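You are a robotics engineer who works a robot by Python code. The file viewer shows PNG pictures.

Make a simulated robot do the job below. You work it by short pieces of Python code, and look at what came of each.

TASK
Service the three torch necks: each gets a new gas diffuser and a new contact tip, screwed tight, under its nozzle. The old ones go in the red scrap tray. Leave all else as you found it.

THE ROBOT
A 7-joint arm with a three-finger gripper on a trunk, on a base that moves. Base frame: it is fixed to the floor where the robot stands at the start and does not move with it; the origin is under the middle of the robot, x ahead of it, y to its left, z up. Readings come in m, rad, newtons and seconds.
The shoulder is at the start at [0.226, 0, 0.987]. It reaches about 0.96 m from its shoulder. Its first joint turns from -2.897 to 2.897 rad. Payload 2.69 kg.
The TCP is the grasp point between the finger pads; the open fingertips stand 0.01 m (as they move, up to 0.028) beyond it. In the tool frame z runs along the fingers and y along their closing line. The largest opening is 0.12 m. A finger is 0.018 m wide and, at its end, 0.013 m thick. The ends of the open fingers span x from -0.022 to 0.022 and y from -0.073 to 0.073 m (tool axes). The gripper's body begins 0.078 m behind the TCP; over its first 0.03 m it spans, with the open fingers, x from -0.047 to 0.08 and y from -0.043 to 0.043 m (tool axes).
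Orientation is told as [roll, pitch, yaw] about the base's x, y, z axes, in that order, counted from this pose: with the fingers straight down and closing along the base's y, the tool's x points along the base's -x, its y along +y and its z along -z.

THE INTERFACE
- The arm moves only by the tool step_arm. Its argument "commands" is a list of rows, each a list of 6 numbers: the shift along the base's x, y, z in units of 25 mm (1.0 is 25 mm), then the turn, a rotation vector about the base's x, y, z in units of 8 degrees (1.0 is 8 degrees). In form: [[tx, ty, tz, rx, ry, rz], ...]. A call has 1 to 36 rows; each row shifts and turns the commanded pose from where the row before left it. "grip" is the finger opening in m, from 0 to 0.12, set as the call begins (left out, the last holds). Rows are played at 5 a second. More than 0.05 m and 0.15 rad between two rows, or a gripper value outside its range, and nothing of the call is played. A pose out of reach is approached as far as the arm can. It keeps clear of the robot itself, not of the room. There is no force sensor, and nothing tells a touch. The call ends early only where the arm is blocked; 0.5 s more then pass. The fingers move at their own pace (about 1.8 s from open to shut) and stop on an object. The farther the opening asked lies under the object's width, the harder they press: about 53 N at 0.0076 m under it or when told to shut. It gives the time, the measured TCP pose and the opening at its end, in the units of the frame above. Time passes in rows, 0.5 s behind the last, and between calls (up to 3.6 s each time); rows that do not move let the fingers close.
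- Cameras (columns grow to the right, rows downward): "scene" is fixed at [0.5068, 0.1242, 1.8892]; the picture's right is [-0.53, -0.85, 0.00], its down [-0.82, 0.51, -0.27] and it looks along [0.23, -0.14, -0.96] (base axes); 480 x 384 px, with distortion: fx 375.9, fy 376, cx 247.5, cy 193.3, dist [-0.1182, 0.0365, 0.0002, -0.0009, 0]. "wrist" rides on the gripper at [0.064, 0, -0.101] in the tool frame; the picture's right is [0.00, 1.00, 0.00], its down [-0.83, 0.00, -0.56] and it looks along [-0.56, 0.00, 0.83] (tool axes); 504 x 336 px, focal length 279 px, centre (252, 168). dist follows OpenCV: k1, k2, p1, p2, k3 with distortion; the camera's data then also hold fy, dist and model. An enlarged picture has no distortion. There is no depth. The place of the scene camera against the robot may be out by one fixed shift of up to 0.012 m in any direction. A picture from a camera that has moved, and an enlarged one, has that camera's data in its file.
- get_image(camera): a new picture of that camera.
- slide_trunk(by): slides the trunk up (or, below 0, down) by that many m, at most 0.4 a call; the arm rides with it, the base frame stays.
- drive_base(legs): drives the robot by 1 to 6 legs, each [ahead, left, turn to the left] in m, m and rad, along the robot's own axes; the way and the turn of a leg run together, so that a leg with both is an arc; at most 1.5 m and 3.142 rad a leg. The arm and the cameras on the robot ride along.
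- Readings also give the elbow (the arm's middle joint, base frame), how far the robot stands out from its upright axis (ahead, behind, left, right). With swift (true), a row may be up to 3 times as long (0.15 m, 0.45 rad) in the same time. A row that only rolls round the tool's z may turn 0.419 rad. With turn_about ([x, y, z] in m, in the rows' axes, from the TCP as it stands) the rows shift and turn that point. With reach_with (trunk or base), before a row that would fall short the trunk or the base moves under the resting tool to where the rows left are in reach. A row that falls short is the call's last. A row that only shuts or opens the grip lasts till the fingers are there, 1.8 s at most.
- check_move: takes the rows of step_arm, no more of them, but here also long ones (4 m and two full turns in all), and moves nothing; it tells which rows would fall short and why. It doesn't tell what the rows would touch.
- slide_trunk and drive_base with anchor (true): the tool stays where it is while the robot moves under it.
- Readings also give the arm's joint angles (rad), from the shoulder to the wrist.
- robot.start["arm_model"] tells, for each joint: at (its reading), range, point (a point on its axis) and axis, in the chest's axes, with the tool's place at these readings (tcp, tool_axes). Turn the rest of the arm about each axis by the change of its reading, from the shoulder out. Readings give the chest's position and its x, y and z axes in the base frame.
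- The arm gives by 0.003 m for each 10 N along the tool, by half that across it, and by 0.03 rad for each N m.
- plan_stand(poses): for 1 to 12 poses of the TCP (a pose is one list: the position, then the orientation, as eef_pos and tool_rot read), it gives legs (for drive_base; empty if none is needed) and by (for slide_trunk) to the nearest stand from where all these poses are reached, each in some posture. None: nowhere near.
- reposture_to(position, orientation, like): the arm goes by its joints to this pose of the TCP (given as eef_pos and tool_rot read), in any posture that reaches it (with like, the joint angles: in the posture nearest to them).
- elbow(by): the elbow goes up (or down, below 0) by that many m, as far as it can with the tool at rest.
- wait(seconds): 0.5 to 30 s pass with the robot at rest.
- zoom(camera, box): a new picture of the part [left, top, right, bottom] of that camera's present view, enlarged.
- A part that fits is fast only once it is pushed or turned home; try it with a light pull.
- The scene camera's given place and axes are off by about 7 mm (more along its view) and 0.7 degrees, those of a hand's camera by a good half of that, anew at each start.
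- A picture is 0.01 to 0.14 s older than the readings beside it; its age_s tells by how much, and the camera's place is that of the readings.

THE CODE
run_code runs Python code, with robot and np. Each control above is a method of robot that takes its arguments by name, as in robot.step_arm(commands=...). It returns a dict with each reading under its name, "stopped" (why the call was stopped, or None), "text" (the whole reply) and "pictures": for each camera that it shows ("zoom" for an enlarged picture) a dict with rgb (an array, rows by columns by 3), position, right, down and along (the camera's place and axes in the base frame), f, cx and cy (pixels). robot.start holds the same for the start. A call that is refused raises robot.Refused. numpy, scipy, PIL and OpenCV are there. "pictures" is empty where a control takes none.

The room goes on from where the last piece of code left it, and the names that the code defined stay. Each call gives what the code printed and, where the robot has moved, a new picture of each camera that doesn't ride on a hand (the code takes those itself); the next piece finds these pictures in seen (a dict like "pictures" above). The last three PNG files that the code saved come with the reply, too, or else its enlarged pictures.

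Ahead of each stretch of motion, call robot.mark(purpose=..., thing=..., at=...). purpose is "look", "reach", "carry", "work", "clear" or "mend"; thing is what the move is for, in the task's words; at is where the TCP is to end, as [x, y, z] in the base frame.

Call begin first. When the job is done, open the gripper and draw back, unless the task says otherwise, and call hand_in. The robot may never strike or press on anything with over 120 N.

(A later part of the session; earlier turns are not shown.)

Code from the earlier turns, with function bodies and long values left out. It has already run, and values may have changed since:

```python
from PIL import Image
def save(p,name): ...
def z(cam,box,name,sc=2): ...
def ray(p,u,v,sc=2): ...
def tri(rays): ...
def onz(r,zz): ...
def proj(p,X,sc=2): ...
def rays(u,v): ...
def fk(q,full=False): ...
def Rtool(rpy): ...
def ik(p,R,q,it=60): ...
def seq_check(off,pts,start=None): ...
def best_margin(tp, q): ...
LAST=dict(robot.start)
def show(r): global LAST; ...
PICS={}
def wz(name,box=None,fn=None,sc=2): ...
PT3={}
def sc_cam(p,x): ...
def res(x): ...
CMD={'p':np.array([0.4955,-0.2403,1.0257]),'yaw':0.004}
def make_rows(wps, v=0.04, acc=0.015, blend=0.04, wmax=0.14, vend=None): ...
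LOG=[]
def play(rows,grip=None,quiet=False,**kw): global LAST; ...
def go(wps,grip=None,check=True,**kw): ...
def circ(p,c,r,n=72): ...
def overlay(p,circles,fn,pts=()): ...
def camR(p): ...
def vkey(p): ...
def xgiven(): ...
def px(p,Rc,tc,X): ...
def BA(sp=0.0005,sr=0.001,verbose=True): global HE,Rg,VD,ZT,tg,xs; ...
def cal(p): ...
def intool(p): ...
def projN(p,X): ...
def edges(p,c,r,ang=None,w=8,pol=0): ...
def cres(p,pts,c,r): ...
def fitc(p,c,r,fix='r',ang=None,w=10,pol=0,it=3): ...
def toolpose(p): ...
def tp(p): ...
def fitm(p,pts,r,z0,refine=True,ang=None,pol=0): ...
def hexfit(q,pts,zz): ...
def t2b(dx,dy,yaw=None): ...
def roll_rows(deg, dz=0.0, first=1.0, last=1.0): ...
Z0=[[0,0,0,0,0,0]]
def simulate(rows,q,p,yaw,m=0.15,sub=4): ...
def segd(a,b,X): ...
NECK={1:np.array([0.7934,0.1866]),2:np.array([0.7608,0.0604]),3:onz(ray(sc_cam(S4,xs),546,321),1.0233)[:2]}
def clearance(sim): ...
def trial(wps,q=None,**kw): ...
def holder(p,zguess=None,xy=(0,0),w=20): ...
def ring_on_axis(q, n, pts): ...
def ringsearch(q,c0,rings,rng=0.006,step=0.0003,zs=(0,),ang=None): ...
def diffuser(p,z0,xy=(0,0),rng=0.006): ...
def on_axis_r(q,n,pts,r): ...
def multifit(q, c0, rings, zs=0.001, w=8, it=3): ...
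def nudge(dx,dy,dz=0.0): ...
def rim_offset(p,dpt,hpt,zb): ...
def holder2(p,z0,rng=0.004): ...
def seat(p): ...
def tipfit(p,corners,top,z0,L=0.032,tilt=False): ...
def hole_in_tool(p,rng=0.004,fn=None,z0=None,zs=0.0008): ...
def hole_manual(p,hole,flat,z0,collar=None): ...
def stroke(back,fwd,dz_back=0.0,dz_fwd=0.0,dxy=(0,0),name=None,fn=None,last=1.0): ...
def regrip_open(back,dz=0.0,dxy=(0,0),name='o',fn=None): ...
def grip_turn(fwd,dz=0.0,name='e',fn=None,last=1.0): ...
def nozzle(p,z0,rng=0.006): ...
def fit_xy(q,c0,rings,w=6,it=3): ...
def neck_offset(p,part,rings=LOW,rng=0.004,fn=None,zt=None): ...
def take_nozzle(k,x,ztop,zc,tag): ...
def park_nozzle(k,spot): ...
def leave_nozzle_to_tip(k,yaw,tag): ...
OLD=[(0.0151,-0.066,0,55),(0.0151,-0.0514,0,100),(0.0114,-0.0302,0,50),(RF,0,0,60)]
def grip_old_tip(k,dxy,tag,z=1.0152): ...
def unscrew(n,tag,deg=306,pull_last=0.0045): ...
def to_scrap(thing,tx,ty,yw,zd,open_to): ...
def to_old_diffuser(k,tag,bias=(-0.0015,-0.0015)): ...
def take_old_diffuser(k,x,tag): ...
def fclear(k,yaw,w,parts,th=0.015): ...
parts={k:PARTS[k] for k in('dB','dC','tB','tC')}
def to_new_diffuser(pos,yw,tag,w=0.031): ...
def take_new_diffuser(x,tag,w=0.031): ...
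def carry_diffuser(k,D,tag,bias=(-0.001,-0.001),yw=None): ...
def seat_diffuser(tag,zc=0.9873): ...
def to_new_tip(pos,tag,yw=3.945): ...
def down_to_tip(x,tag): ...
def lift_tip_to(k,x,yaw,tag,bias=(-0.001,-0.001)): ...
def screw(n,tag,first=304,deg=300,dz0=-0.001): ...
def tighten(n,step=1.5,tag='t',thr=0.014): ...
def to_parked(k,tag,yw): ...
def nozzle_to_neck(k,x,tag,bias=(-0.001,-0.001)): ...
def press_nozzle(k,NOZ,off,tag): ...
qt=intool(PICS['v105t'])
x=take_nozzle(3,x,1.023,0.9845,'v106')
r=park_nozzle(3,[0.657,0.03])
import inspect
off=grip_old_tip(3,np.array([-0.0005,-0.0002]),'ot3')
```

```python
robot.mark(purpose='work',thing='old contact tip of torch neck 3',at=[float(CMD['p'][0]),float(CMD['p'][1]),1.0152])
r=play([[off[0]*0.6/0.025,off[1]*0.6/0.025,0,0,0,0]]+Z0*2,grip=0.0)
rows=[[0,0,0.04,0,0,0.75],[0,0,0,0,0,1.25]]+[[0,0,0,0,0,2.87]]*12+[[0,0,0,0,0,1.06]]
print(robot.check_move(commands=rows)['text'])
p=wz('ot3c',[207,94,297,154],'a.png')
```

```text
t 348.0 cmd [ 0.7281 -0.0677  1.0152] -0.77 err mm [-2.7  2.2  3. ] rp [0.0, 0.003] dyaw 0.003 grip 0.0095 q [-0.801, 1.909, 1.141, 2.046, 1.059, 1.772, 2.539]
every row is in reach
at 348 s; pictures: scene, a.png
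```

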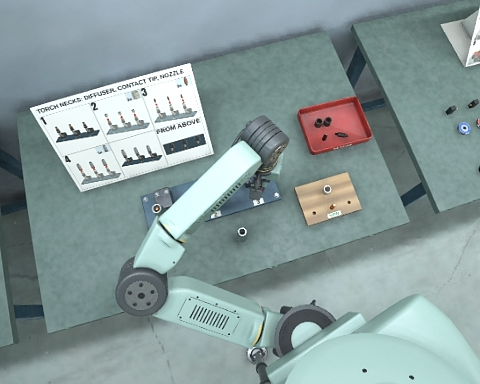

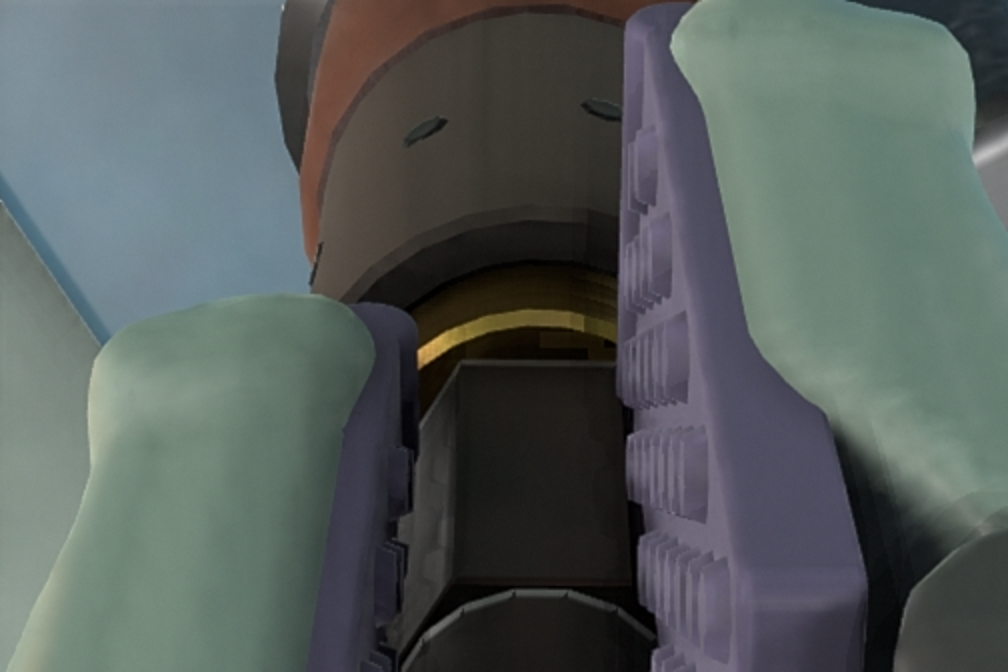

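```python
for i,L in enumerate(LOG):
    c,yw,ep,tr,q,g=L
    if 1.005<c[2]<1.03 and g<0.0125 and abs(c[0]-0.72)<0.06:
        dy=(tr[2]-yw+np.pi)%(2*np.pi)-np.pi
        print(i,np.round(c,4),round(yw,2),np.round((np.array(ep)-c)*1000,1),tr[:2],round(dy,3),g)
print(LAST['text'])
p=wz('ot3d',None,'b.png')
```

```text
100 [0.7606 0.0593 1.0152] -0.24 [-0.6  0.5  0.7] [-0.002, 0.001] 0.001 0.0112
101 [0.7606 0.0593 1.0162] 4.99 [-1.2  0.5  0.5] [-0.005, 0.001] 0.002 0.0112
103 [0.7606 0.0593 1.0162] -0.35 [ 0.2 -0.5  0.6] [-0.003, 0.001] -0.005 0.0116
104 [0.7606 0.0593 1.0172] 4.99 [-1.7  0.4  1.4] [-0.005, 0.003] 0.007 0.011
106 [0.7606 0.0593 1.0172] -0.35 [-0.2  0.3  2.8] [-0.003, 0.001] -0.0 0.0107
107 [0.7606 0.0593 1.0183] 4.99 [-2.2  0.8  2.2] [-0.006, -0.002] 0.004 0.0099
109 [0.7606 0.0593 1.0183] -0.35 [-1.2  0.7 -0.1] [-0.003, 0.001] 0.002 0.009
110 [0.7606 0.0593 1.0194] 4.99 [-2.4  0.7 -0.3] [-0.006, 0.003] 0.004 0.009
112 [0.7606 0.0593 1.0194] -0.35 [-0.5 -0.4  0.8] [0.0, 0.0] -0.002 0.0117
113 [0.7606 0.0593 1.0238] 4.99 [-0.6 -0.2  1. ] [-0.003, -0.002] 0.005 0.0117
134 [0.7596 0.0572 1.024 ] 4.99 [-0.   0.5  4.1] [0.007, 0.004] 0.006 0.0108
135 [0.7592 0.058  1.0235] 4.99 [ 0.2 -0.2  4.6] [0.008, 0.001] 0.005 0.0108
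136 [0.7589 0.0585 1.0258] 4.85 [0.2 1.5 0.1] [0.001, 0.003] -0.0 0.0108
137 [0.7594 0.0588 1.0203] 4.56 [-1.3  0.5  3.6] [-0.001, 0.002] 0.004 0.0108
138 [0.7594 0.0588 1.02  ] -0.61 [-1.3  0.3  3.6] [0.001, -0.006] 0.006 0.0108
140 [0.7594 0.0588 1.019 ] 4.7 [-0.8  1.   1.2] [-0.002, -0.001] 0.001 0.011
141 [0.7594 0.0588 1.018 ] -0.61 [-0.5  1.6 -1.1] [-0.004, -0.003] -0.004 0.01
143 [0.7594 0.0588 1.018 ] 4.63 [ 0.2  1.9 -0.1] [-0.001, 0.0] 0.002 0.0096
144 [0.7594 0.0588 1.017 ] -0.61 [-1.3  0.1  0.1] [-0.004, -0.003] 0.005 0.0091
146 [0.7594 0.0588 1.017 ] 4.63 [-1.1  1.2 -1. ] [0.002, 0.002] 0.002 0.009
147 [0.7594 0.0588 1.016 ] -0.61 [-1.   0.6  1. ] [0.0, 0.001] 0.003 0.009
149 [0.7594 0.0588 1.016 ] 4.63 [-0.4 -0.3  0.5] [0.005, 0.001] 0.003 0.0116
150 [0.7594 0.0588 1.0156] 0.58 [1.7 1.6 2.3] [0.001, -0.01] 0.007 0.0116
151 [0.7594 0.0588 1.0156] 0.37 [2.  1.4 2.3] [-0.003, -0.007] 0.005 0.0116
152 [0.7594 0.0588 1.0156] 0.09 [2.  1.  1.4] [0.0, -0.005] 0.007 0.0116
153 [0.7594 0.0588 1.0156] -0.19 [-0.8  1.2  2.8] [-0.003, -0.001] 0.008 0.0111
154 [0.7594 0.0588 1.0156] -0.47 [-0.9  1.3  2.8] [-0.001, -0.002] 0.01 0.0111
155 [0.7594 0.0588 1.0156] -0.75 [-1.1  1.5  2.7] [-0.006, -0.003] 0.005 0.0098
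156 [0.7594 0.0588 1.0156] -0.99 [-1.9  1.2  2.1] [-0.003, -0.002] 0.017 0.0098
176 [ 0.7281 -0.0677  1.0152] -0.77 [-2.7  2.2  3. ] [0.0, 0.003] 0.003 0.0095
t: 348.0
eef_pos: [0.7254, -0.0655, 1.0182]
tool_rot: [0.0, 0.003, -0.767]
grip_width: 0.0095
joint angles: [-0.801, 1.909, 1.141, 2.046, 1.059, 1.772, 2.539]
elbow: [0.6267, 0.2684, 1.1656]
joints allow a turn about the tool's z of: [0.524, -5.585]
trunk travel left (down, up): [-0.608, 0.005]
robot x, y, heading: [0.1432, 0.0483, -0.0]
stands out: [0.629, 0.306, 0.306, 0.306]
chest position: [0.2702, 0.0499, 1.0311]
chest axes: [[1.0, 0.004, 0.0007], [-0.004, 1.0, -0.0002], [-0.0007, 0.0002, 1.0]]
at 348 s; pictures: b.png
```

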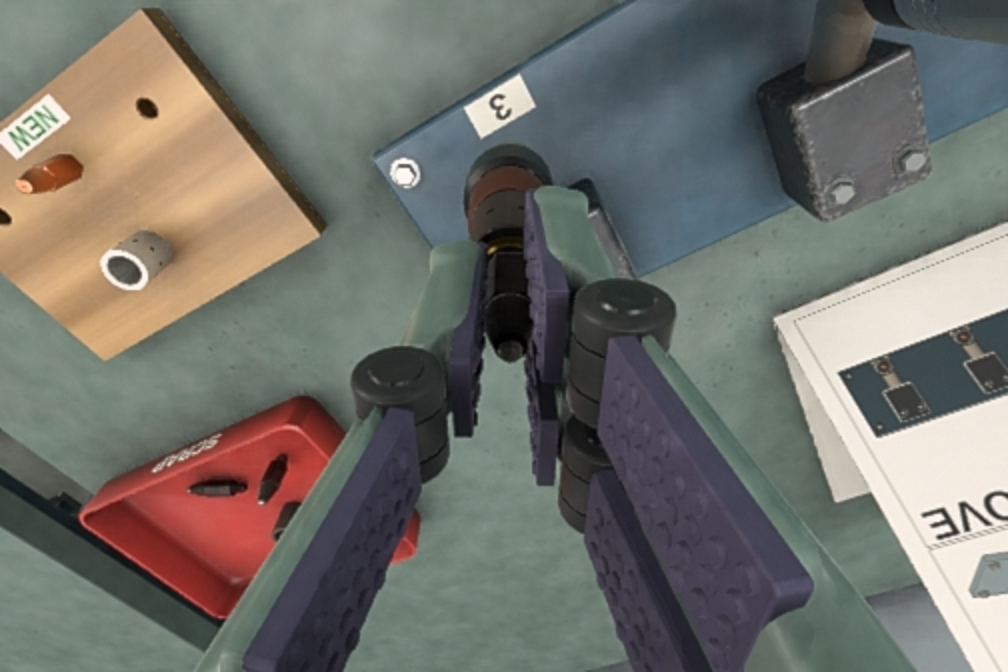

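```python
rows=[[-0.03,0.03,0.05,0,0,0.75],[0,0,0,0,0,1.25]]+[[0,0,0,0,0,2.87]]*12+[[0,0,0,0,0,1.06]]
r=play(rows)
p=wz('ot3e',[207,94,297,154],'a.png')
```

```text
t 351.4 cmd [ 0.7274 -0.0669  1.0165] 4.466 err mm [-1.8 -0.2  3.1] rp [-0.004, 0.003] dyaw 0.007 grip 0.0091 q [-0.846, 2.016, 1.187, 2.042, 0.997, 1.684, -2.642]
at 351 s; pictures: scene, a.png
```

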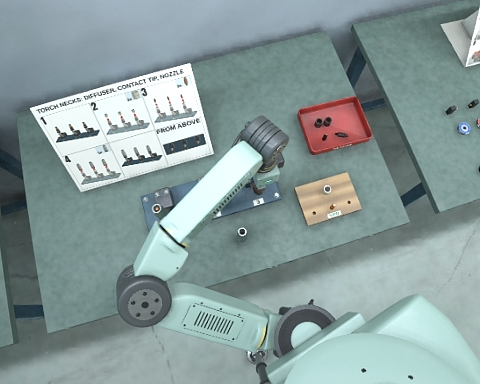

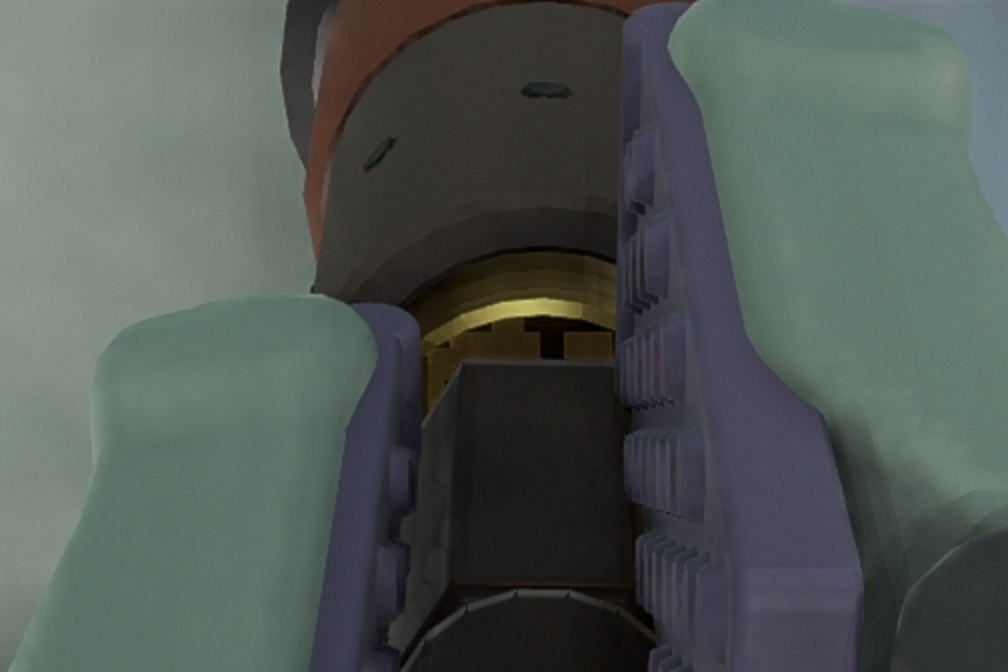

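```python
unscrew(4,'un3',deg=300)
```

```text
t 359.6 cmd [ 0.7274 -0.0669  1.0175] 4.466 err mm [-1.5  1.7  1.1] rp [-0.007, 0.002] dyaw 0.004 grip 0.0094 q [-0.846, 2.005, 1.185, 2.046, 1.004, 1.686, -2.642]
t 368.2 cmd [ 0.7274 -0.0669  1.0186] 4.466 err mm [-2.6  2.1 -0.6] rp [-0.002, 0.0] dyaw 0.004 grip 0.0091 q [-0.846, 2.005, 1.185, 2.047, 1.005, 1.684, -2.644]
t 376.6 cmd [ 0.7274 -0.0669  1.0196] 4.466 err mm [-1.   1.9 -1.6] rp [-0.006, 0.002] dyaw 0.004 grip 0.0093 q [-0.846, 2.005, 1.182, 2.044, 1.002, 1.689, -2.644]
t 385.1 cmd [ 0.7274 -0.0669  1.0241] 4.466 err mm [-0.6 -1.7 -0.4] rp [0.002, -0.001] dyaw 0.004 grip 0.0115 q [-0.843, 2.014, 1.176, 2.035, 0.998, 1.689, -2.641]
at 385 s; pictures: scene, a.png
```

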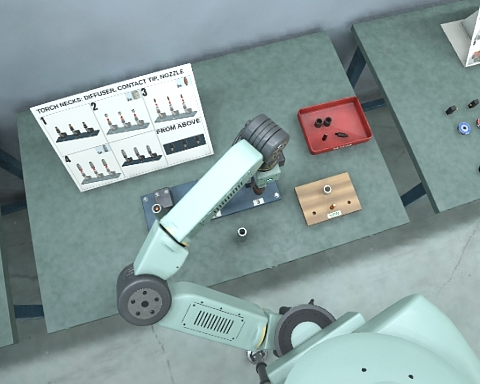

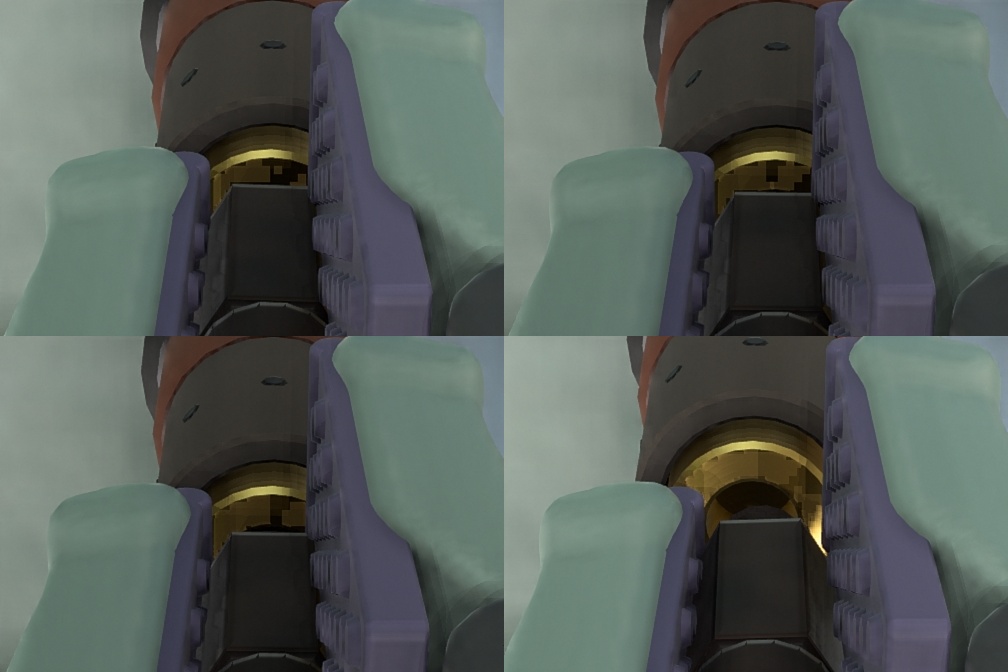

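```python
p=z('scene',[285,85,385,165],'a.png')
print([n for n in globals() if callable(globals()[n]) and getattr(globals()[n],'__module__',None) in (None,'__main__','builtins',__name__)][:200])
c=CMD['p'].copy()
for tx,ty,yw in [(0.80,-0.43,4.35),(0.77,-0.43,4.35),(0.81,-0.32,4.35)]:
    wps=[[c[0],c[1],1.078,CMD['yaw']],[(c[0]+tx)/2,min(-0.16,c[1]-0.08),1.078,yw],[tx,ty,0.98,yw],[tx,ty,0.874,yw]]
    trial(wps,blend=[0.025,0.06,0.04])
```

```text
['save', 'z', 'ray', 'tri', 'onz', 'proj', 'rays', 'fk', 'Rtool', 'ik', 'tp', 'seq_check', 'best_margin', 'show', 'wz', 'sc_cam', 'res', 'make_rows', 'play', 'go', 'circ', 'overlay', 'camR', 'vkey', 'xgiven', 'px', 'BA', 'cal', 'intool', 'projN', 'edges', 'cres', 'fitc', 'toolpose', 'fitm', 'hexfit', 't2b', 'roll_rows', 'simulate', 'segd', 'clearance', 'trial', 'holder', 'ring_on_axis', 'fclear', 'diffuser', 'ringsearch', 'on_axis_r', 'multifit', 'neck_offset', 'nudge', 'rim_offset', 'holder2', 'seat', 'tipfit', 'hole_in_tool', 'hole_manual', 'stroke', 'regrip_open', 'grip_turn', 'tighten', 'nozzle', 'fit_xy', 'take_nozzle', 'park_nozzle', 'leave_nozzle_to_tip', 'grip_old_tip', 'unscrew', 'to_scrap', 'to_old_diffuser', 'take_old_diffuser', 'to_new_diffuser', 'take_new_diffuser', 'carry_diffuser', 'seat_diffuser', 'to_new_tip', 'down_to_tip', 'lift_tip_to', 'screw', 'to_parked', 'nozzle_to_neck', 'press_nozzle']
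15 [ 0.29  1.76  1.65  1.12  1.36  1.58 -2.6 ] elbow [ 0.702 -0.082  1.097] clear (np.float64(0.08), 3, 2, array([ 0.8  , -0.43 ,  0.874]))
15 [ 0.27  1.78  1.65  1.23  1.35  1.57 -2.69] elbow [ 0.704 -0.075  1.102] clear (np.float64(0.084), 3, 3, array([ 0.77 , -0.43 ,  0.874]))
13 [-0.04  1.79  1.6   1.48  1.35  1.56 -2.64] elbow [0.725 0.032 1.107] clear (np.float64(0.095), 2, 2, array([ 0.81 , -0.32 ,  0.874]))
at 385 s; pictures: a.png
```

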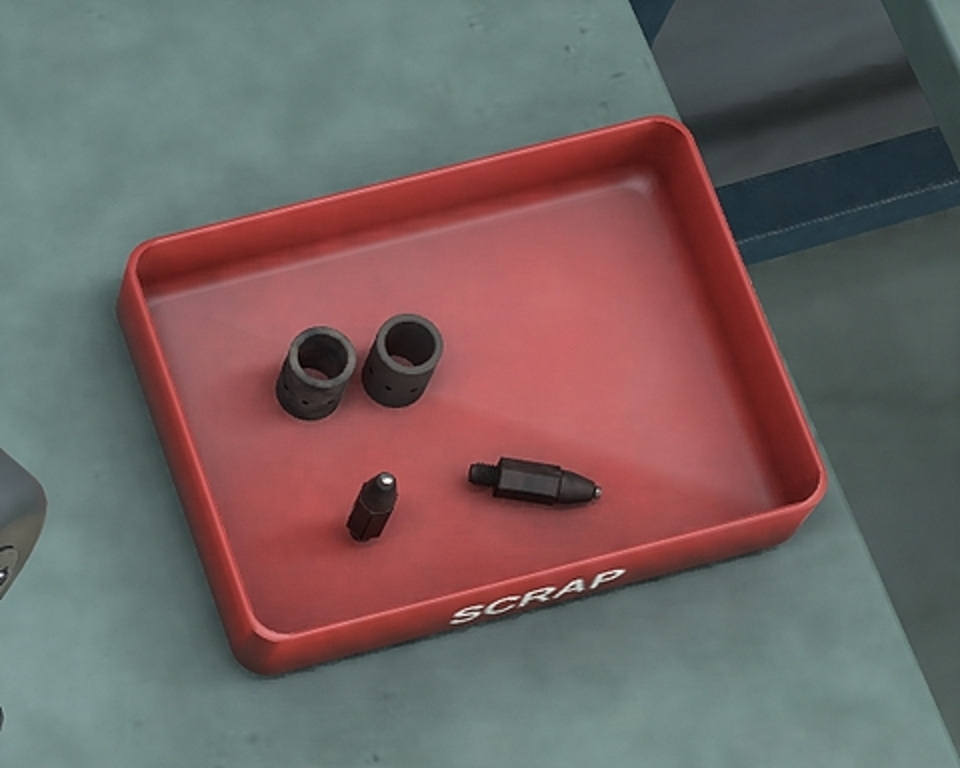

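```python
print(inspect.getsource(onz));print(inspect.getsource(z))
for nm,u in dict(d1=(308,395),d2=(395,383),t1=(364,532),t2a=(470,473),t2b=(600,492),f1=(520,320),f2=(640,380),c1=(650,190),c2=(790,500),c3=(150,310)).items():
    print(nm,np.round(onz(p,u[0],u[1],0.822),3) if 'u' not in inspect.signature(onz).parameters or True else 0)
```

```text
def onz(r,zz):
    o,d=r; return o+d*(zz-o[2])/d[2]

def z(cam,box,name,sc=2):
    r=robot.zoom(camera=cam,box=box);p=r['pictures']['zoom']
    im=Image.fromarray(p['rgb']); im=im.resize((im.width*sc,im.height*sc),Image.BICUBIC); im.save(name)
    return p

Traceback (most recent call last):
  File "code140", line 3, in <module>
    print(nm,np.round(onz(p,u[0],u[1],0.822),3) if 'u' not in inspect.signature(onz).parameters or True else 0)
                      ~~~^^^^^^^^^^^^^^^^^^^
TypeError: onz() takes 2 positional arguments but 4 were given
at 385 s; pictures: none, as the robot has not moved
```

```python
for nm,u in dict(d1=(308,395),d2=(395,383),t1=(364,532),t2a=(470,473),t2b=(600,492),f1=(520,320),f2=(640,380),c1=(650,190),c2=(790,500),c3=(150,310)).items():
    d=np.array(p['along'])+np.array(p['right'])*(u[0]/2-p['cx'])/p['f']+np.array(p['down'])*(u[1]/2-p['cy'])/p['f']
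    print(nm,np.round(onz((np.array(p['position']),d),0.822),3))
```

```text
d1 [ 0.834 -0.337  0.822]
d2 [ 0.822 -0.364  0.822]
t1 [ 0.783 -0.324  0.822]
t2a [ 0.782 -0.366  0.822]
t2b [ 0.754 -0.399  0.822]
f1 [ 0.819 -0.413  0.822]
f2 [ 0.78  -0.435  0.822]
c1 [ 0.836 -0.48   0.822]
c2 [ 0.718 -0.451  0.822]
c3 [ 0.888 -0.309  0.822]
at 385 s; pictures: none, as the robot has not moved
```

```python
r=to_scrap('old contact tip of torch neck 3',0.785,-0.442,4.35,0.874,0.038)
if not r['stopped']:
    x=to_old_diffuser(3,'od3')
```

```text
16 [ 0.31  1.77  1.65  1.12  1.36  1.58 -2.63] elbow [ 0.698 -0.091  1.098] clear (np.float64(0.085), 3, 3, array([ 0.785, -0.442,  0.874]))
t 388.7 cmd [ 0.785 -0.442  0.874] 4.35 err mm [-2.1  1.2 -1. ] rp [0.0, 0.002] dyaw 0.004 grip 0.0115 q [0.318, 1.808, 1.723, 1.129, 1.293, 1.539, -2.634]
[0.695, -0.0901, 1.1093]
t 393.3 cmd [ 0.7268 -0.0674  1.022 ] 4.35 err mm [ 1.1  0.8 -0.9] rp [0.0, 0.002] dyaw 0.004 grip 0.0379 q [-0.813, 1.941, 1.147, 2.04, 1.045, 1.751, -2.564]
(array([ 0.7293, -0.0667,  1.0214]), array([ 0.0018,  0.0039, -1.9256]))
[-0.0019 -0.0015  0.0345] 0.028
at 393 s; pictures: scene, b.png, a.png
```

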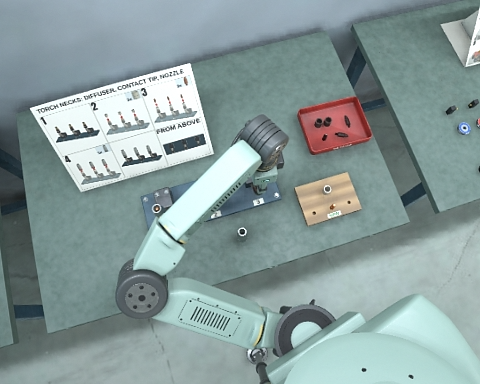

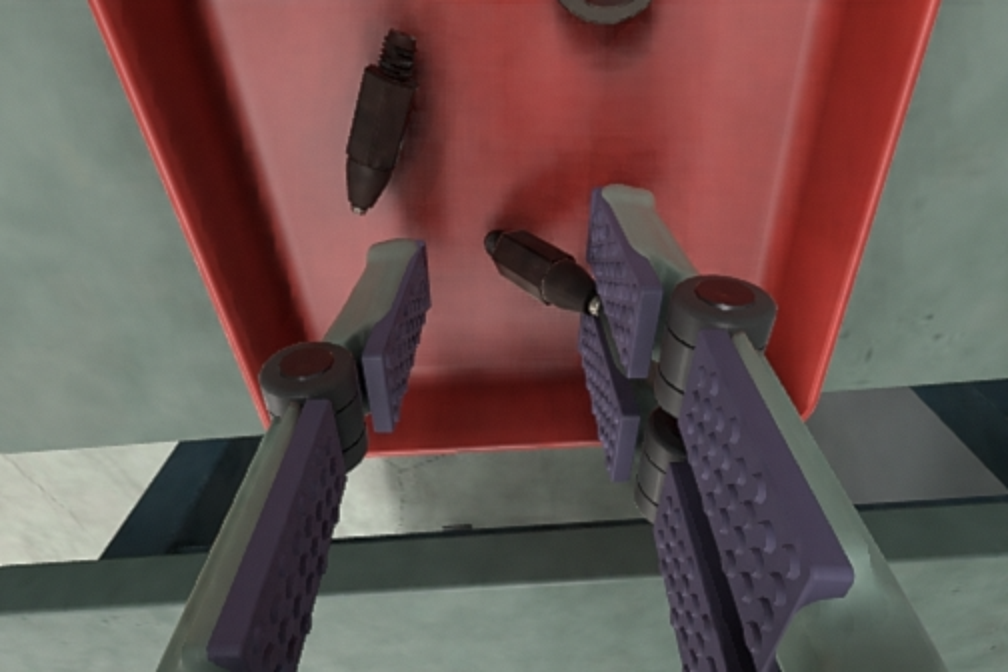

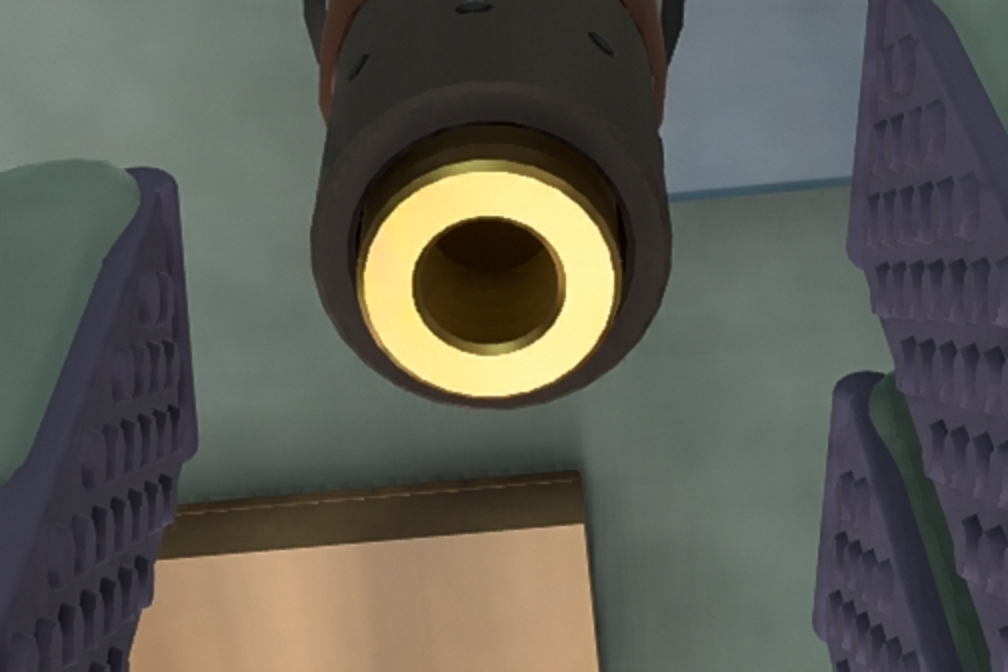

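```python
ok=take_old_diffuser(3,x,'od3');print(ok)
```

```text
t 394.4 cmd [ 0.7252 -0.0681  0.9913] 4.35 err mm [-0.4  1.1 -1.7] rp [0.0, 0.002] dyaw 0.004 grip 0.0379 q [-0.82, 1.911, 1.199, 2.098, 1.089, 1.7, -2.583]
[0.0006 0.0007 0.0032] 0.001
t 395.8 cmd [ 0.7256 -0.0678  0.9913] 4.35 err mm [1.1 0.4 0.1] rp [0.0, 0.002] dyaw 0.006 grip 0.0216 q [-0.822, 1.911, 1.199, 2.096, 1.091, 1.7, -2.581]
t 397.3 cmd [ 0.7256 -0.0678  1.0313] 4.35 err mm [-0.5  1.8 -0.4] rp [0.0, 0.002] dyaw 0.006 grip 0.0216 q [-0.81, 1.955, 1.126, 2.023, 1.025, 1.768, -2.566]
True
at 397 s; pictures: scene, a.png
```

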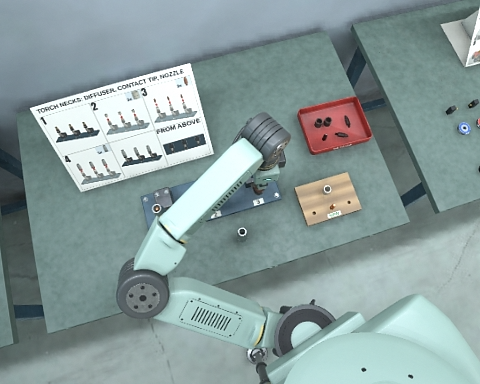

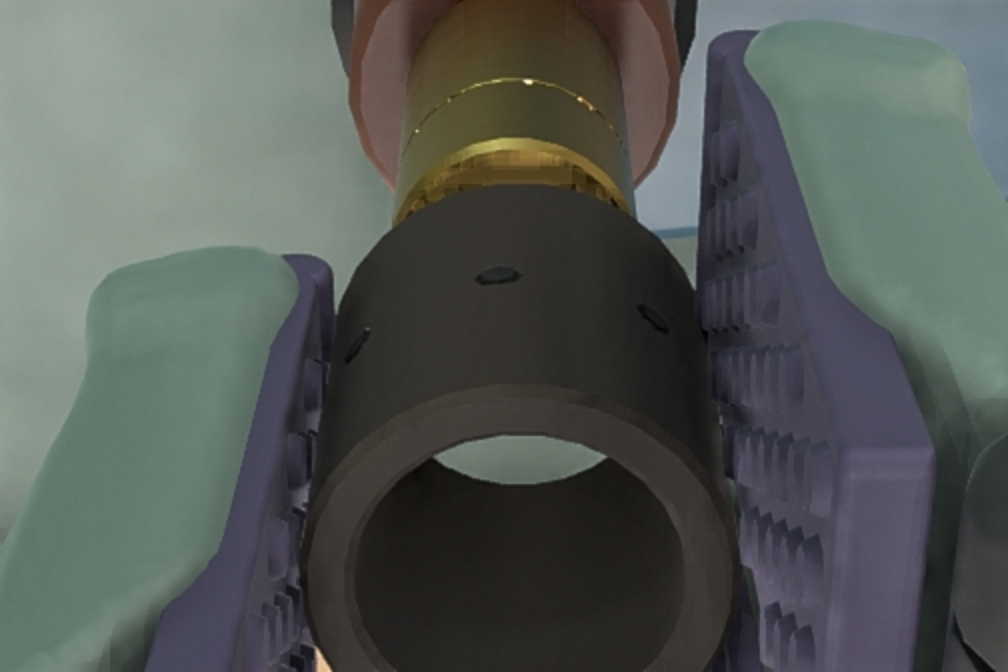

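```python
p=z('scene',[280,85,400,230],'a.png')
print(PT3)
try: print(parts)
except Exception as e: print(e)
```

```text
{'dA': array([ 0.6256, -0.2896,  0.86  ]), 'dB': array([ 0.6404, -0.2499,  0.8601]), 'dC': array([ 0.6551, -0.1966,  0.86  ]), 'tA': array([ 0.5771, -0.2903,  0.8661]), 'tB': array([ 0.5908, -0.2368,  0.8662]), 'tC': array([ 0.6045, -0.1833,  0.8662]), 'c1': array([ 0.5405, -0.3118,  0.8342]), 'c2': array([ 0.6568, -0.3416,  0.8342]), 'c4': array([ 0.5828, -0.1468,  0.8345]), 'b3f': array([ 0.7083, -0.1195,  0.8367]), 'l3a': array([ 0.7076, -0.0756,  0.8314]), 'l3b': array([ 0.7149, -0.0463,  0.8313]), 'l3c': array([ 0.7305, -0.0502,  0.8316]), 'l3d': array([ 0.7232, -0.0795,  0.8314]), 'b3r': array([ 0.8053, -0.1449,  0.8344]), 'k2a': array([0.8388, 0.0259, 0.8789]), 'k2b': array([0.8462, 0.0528, 0.8785]), 'k1a': array([0.8714, 0.1517, 0.8786]), 'k1b': array([0.8783, 0.1789, 0.8784]), 'n1': array([0.7934, 0.1866, 1.023 ]), 'n2': array([0.7608, 0.0604, 1.0235]), 'b1r': array([0.8995, 0.2187, 0.8346]), 'l1a': array([0.7722, 0.1765, 0.8316]), 'l1c': array([0.7954, 0.2016, 0.8309]), 'l1d': array([0.7878, 0.1723, 0.831 ]), 'l2a': array([0.7399, 0.0505, 0.8314]), 'l2b': array([0.7474, 0.0797, 0.8316]), 'l2c': array([0.7629, 0.0759, 0.8318]), 'l2d': array([0.7554, 0.0466, 0.8318]), 'l1b': array([0.7798, 0.2056, 0.8308]), 'b1f': array([0.802 , 0.2434, 0.8364])}
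{'dB': array([ 0.6404, -0.2499]), 'dC': array([ 0.6066, -0.2165]), 'tB': array([ 0.5908, -0.2368]), 'tC': array([ 0.6045, -0.1833])}
at 397 s; pictures: a.png
```

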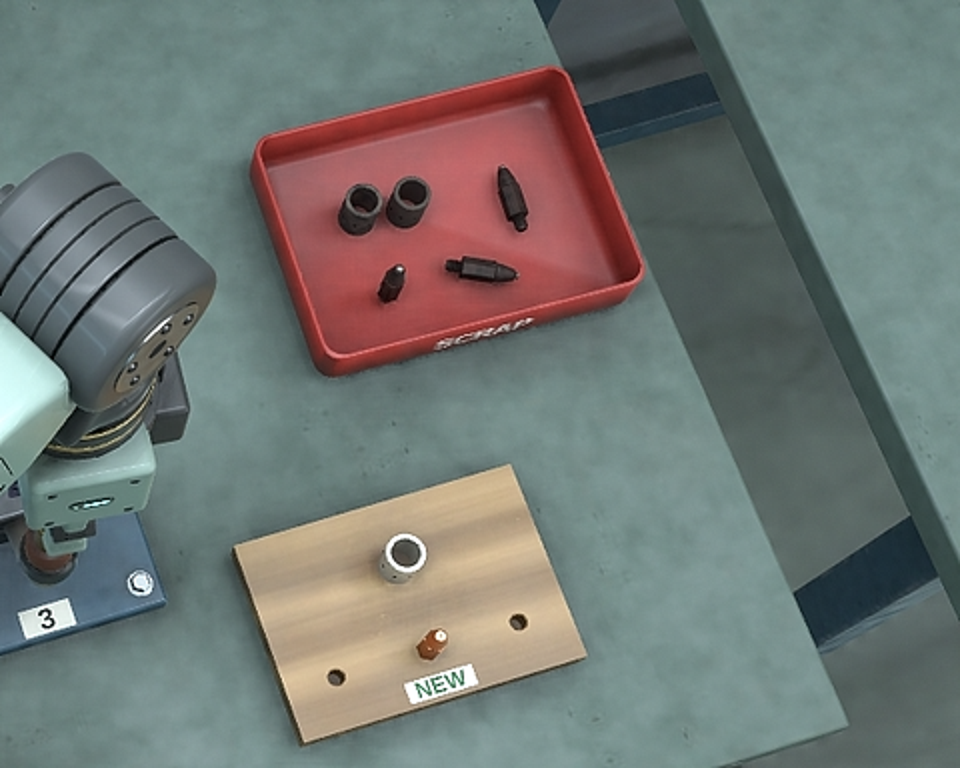

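```python
for nm,u in dict(d1=(356,220),d2=(403,212),t3a=(522,228),t3b=(503,166),t2a=(448,265),t2b=(518,275),f=(459,203),t1=(386,297)).items():
    print(nm,np.round(onz(ray(p,*u),0.825),3))
print('dB',np.round(onz(ray(p,405,554),0.860),4),'tB',np.round(onz(ray(p,440,636),0.8662),4))
parts={'dB':PT3['dB'][:2],'tB':PT3['tB'][:2]}
for yw in (3.5,3.8,4.0,4.2,4.35):print(yw,fclear('dB',yw,0.036,parts))
```

```text
d1 [ 0.834 -0.336  0.825]
d2 [ 0.824 -0.363  0.825]
t3a [ 0.777 -0.418  0.825]
t3b [ 0.817 -0.432  0.825]
t2a [ 0.781 -0.366  0.825]
t2b [ 0.754 -0.398  0.825]
f [ 0.811 -0.395  0.825]
t1 [ 0.784 -0.323  0.825]
dB [ 0.6424 -0.2288  0.86  ] tB [ 0.5935 -0.2162  0.8662]
3.5 {'tB': np.float64(25.8)}
3.8 {'tB': np.float64(16.5)}
4.0 {'tB': np.float64(11.8)}
4.2 {'tB': np.float64(10.1)}
4.35 {'tB': np.float64(11.0)}
at 397 s; pictures: none, as the robot has not moved
```

```python
r=to_scrap('old gas diffuser of torch neck 3',0.8135,-0.4195,4.35,0.874,0.036)
if not r['stopped']:
    Image.open('b.png').save('c.png')
    x=to_new_diffuser(PT3['dB'][:2]+[-0.0005,-0.001],3.8,'nd3')
```

```text
15 [ 0.26  1.76  1.65  1.11  1.37  1.59 -2.57] elbow [ 0.705 -0.075  1.096] clear (np.float64(0.077), 3, 2, array([ 0.813, -0.42 ,  0.874]))
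t 400.9 cmd [ 0.8135 -0.4195  0.874 ] 4.35 err mm [ 1.6 -0.4  1. ] rp [0.0, 0.002] dyaw 0.006 grip 0.0216 q [0.271, 1.799, 1.712, 1.101, 1.307, 1.552, -2.564]
[0.7033, -0.0741, 1.1087]
t 404.3 cmd [ 0.6399 -0.2509  0.901 ] 3.8 err mm [-1.8 -0.7 -1.7] rp [-0.003, 0.0] dyaw -0.001 grip 0.0365 q [-0.25, 1.888, 1.45, 2.108, 1.236, 1.51, -2.52]
[0.7102, 0.1025, 1.148]
(array([ 0.6381, -0.2526,  0.9008]), array([-0.0001, -0.0006, -2.4829]))
(array([ 0.0014, -0.0009,  0.0401]), np.float64(0.008709224524402218), 0.066) (array([ 0.0018, -0.0009,  0.0401]), np.float64(0.011171327230384017), 0.029)
at 404 s; pictures: scene, c.png, a.png, b.png
```

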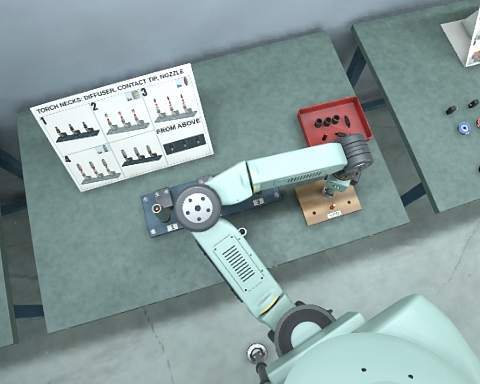

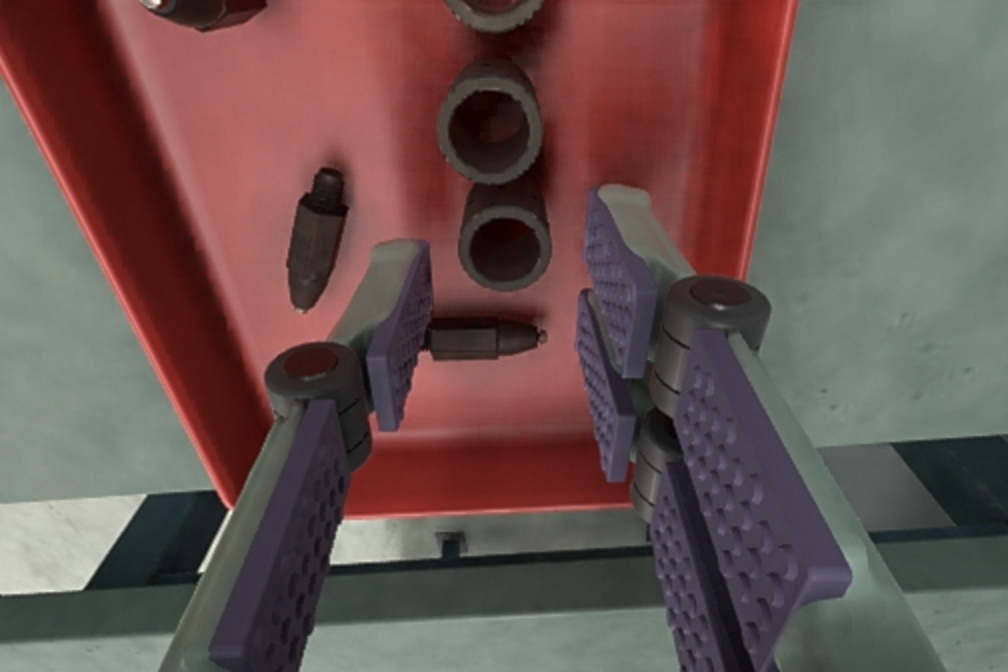

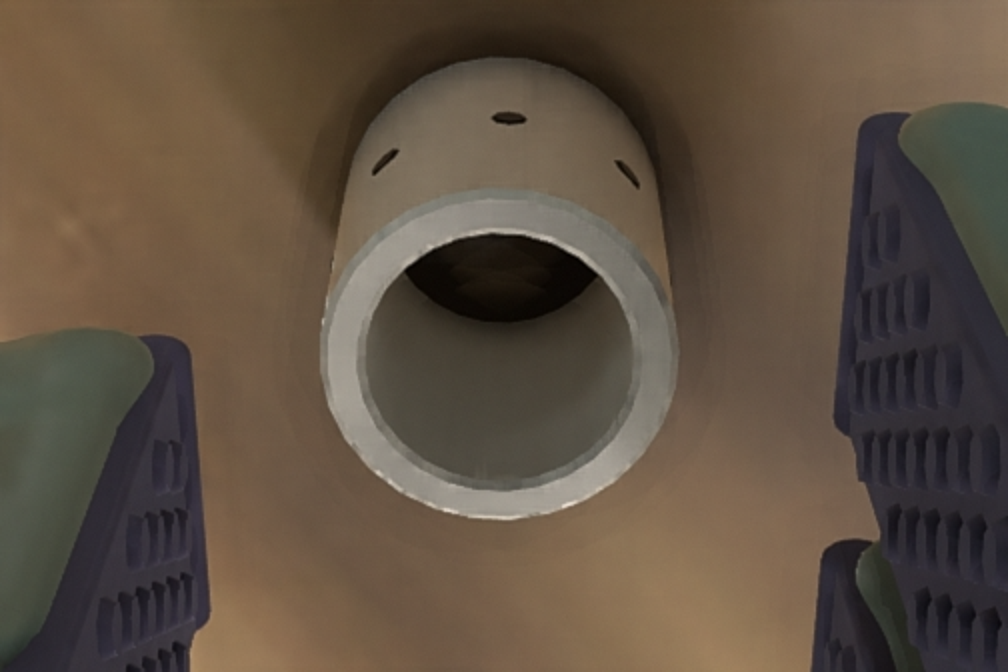

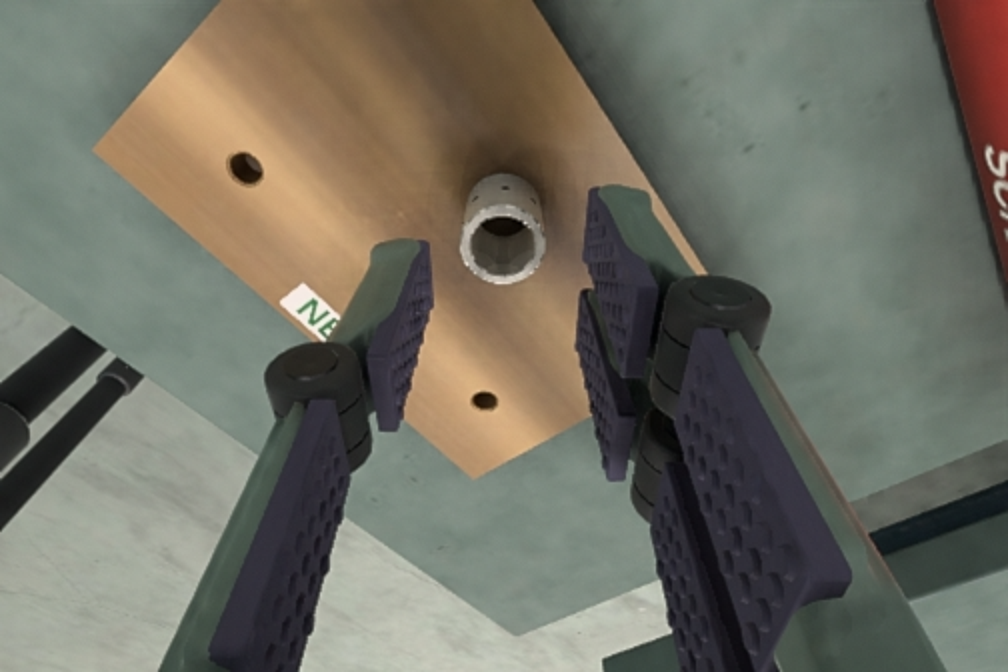

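```python
D=take_new_diffuser(x,'nd3');print(D)
```

```text
t 405.6 cmd [ 0.6403 -0.2497  0.8681] 3.8 err mm [-0.1  0.3 -1. ] rp [-0.003, 0.0] dyaw -0.001 grip 0.0314 q [-0.248, 1.855, 1.522, 2.133, 1.302, 1.461, -2.531]
(array([-0.0018, -0.0004,  0.0073]), np.float64(0.008834505721210355), 0.058)
t 406.7 cmd [ 0.6392 -0.25    0.8681] 3.8 err mm [-0.   0.7 -1.1] rp [-0.003, 0.0] dyaw -0.001 grip 0.0217 q [-0.246, 1.857, 1.522, 2.136, 1.302, 1.459, -2.534]
(array([-0.0002,  0.0003,  0.0073]), np.float64(0.008809213675813058), 0.052) (array([-0.0002,  0.0004,  0.0073]), np.float64(0.010864923898119827), 0.053)
(array([-0.0003,  0.0003,  0.0076]), 0.00883, 0.055)
[-0.0002  0.0003  0.0073]
at 407 s; pictures: scene, b.png
```

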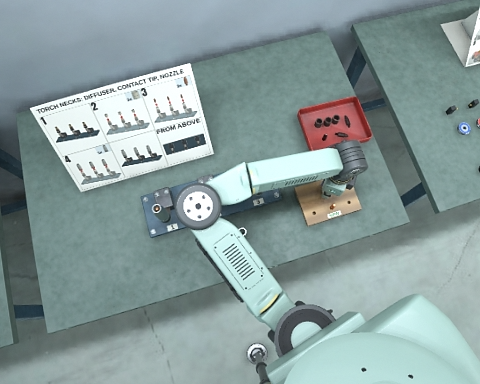

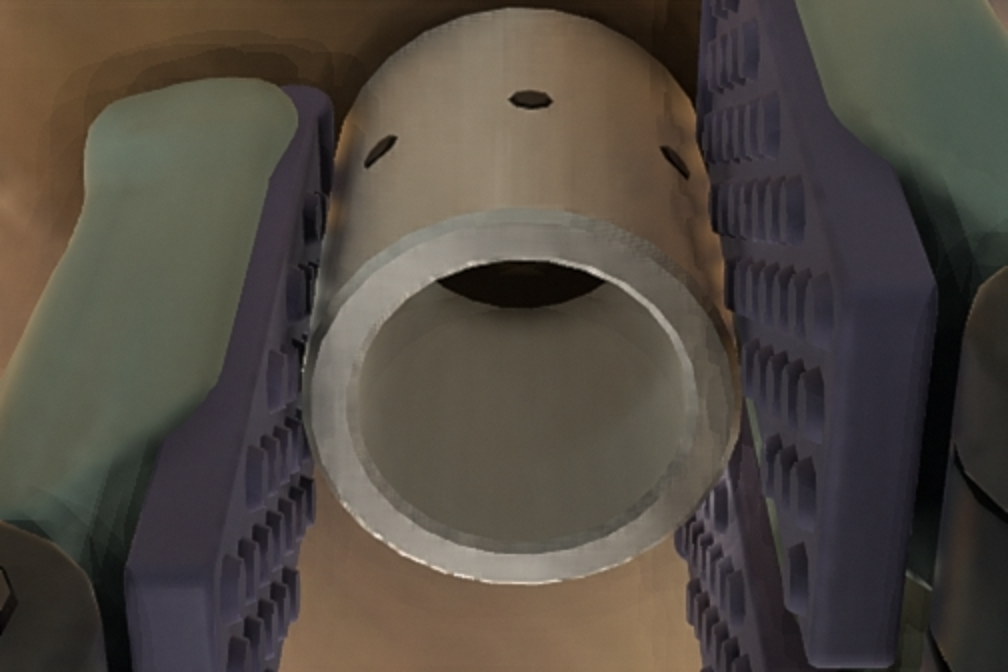

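```python
print(NECK[3])
off=carry_diffuser(3,D,'nd3c',bias=np.array([0.7262,-0.0672])-NECK[3])
```

```text
[ 0.7283 -0.0659]
12 [-0.79  1.9   1.11  2.03  1.06  1.81 -2.04] elbow [0.631 0.266 1.162] clear (np.float64(0.117), 3, 4, array([ 0.639, -0.25 ,  0.882]))
t 409.6 cmd [ 0.7262 -0.0672  1.029 ] 3.8 err mm [-0.2  0.2 -1.4] rp [-0.003, 0.0] dyaw -0.003 grip 0.0217 q [-0.775, 1.881, 1.1, 2.03, 1.07, 1.827, -2.049]
(array([ 0.726 , -0.0682,  1.0281]), array([-0.0003,  0.0004, -2.4849]))
[-0.0005  0.0008 -0.0083] 0.06
at 410 s; pictures: scene, a.png
```

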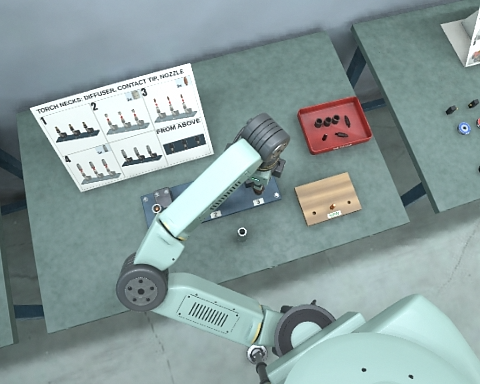

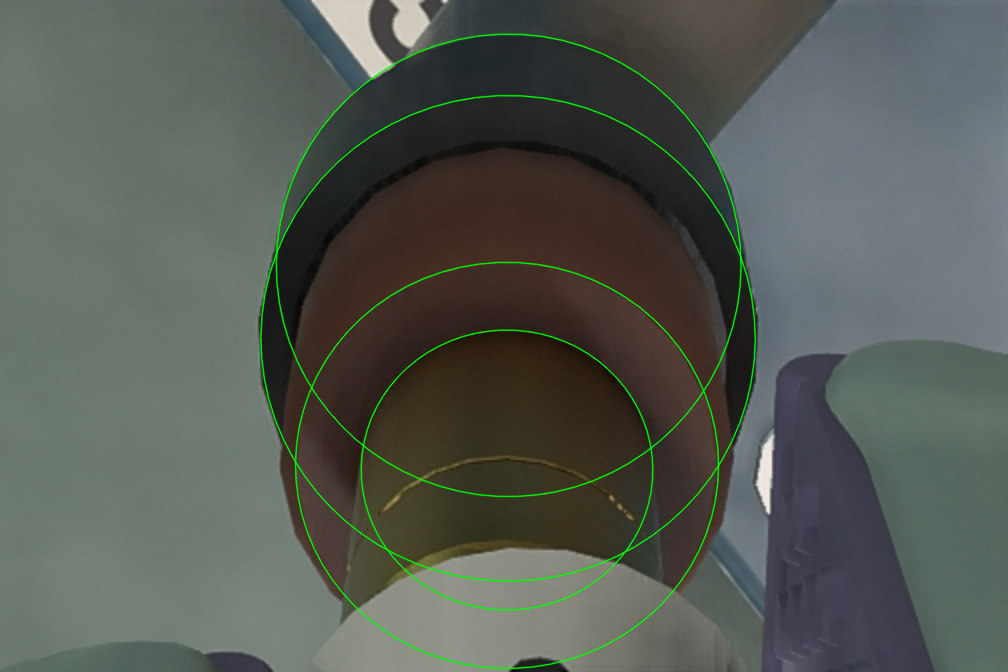

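```python
c=CMD['p'].copy()
robot.mark(purpose='carry',thing='new gas diffuser',at=[float(c[0]),float(c[1]),0.9873])
r=play([[off[0]*0.6/0.025,off[1]*0.6/0.025,-0.14,0,0,0],[0,0,-0.10,0,0,0]])
p=wz('nd3d',[207,68,297,128]);print(tp(p))
off,e=neck_offset(p,[D[0],D[1],D[2]+0.026],fn='a.png');print(off,e)
p2=wz('nd3e',[207,100,297,160],'b.png')
```

```text
t 410.4 cmd [ 0.7259 -0.0667  1.023 ] 3.8 err mm [ 0.4 -0.1  0.1] rp [-0.003, 0.0] dyaw -0.001 grip 0.0217 q [-0.78, 1.874, 1.107, 2.042, 1.077, 1.819, -2.051]
(array([ 0.7268, -0.0664,  1.0238]), array([-0.0004,  0.002 , -2.4837]))
[-0.0002  0.0001 -0.0039] 0.083
at 410 s; pictures: scene, a.png, b.png
```

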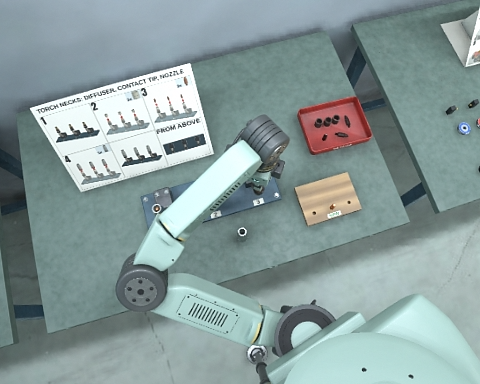

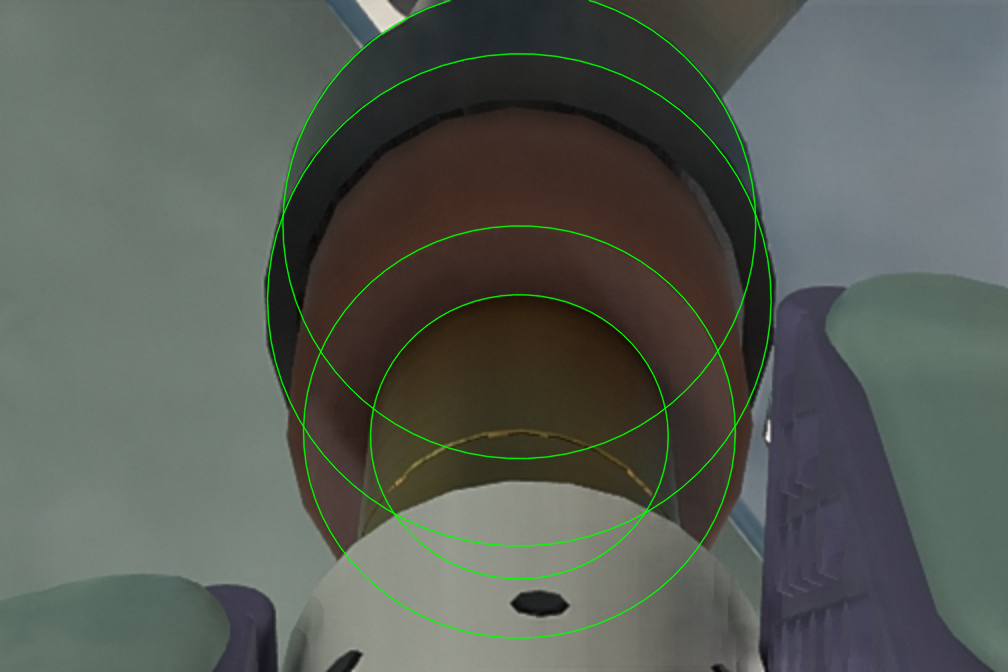

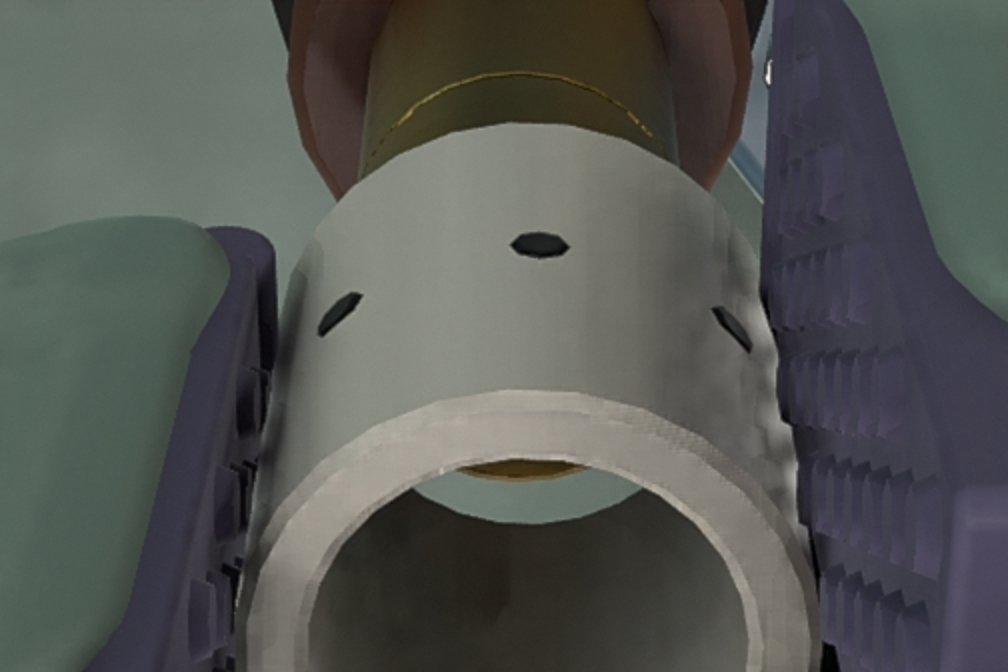

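```python
r=play([[-0.0002/0.025,0.0002/0.025,-0.08,0,0,-0.2],[0,0,-0.08,0,0,-0.45],[0,0,-0.06,0,0,-0.45],[0,0,-0.04,0,0,-0.1]])
p=wz('nd3f',[207,68,297,128]);print(tp(p))
off,e=neck_offset(p,[D[0],D[1],D[2]+0.026],fn='a.png');print(off,e)
p2=wz('nd3g',[207,100,297,160],'b.png')
```

```text
t 411.5 cmd [ 0.7257 -0.0665  1.0165] 3.632 err mm [-0.7 -0.2 -0.3] rp [-0.005, 0.004] dyaw 0.002 grip 0.0217 q [-0.791, 1.892, 1.127, 2.054, 1.075, 1.791, -1.878]
(array([ 0.7246, -0.0666,  1.0168]), array([-0.0026,  0.0035, -2.6507]))
[-0.0001 -0.0001  0.0031] 0.059
at 411 s; pictures: scene, a.png, b.png
```

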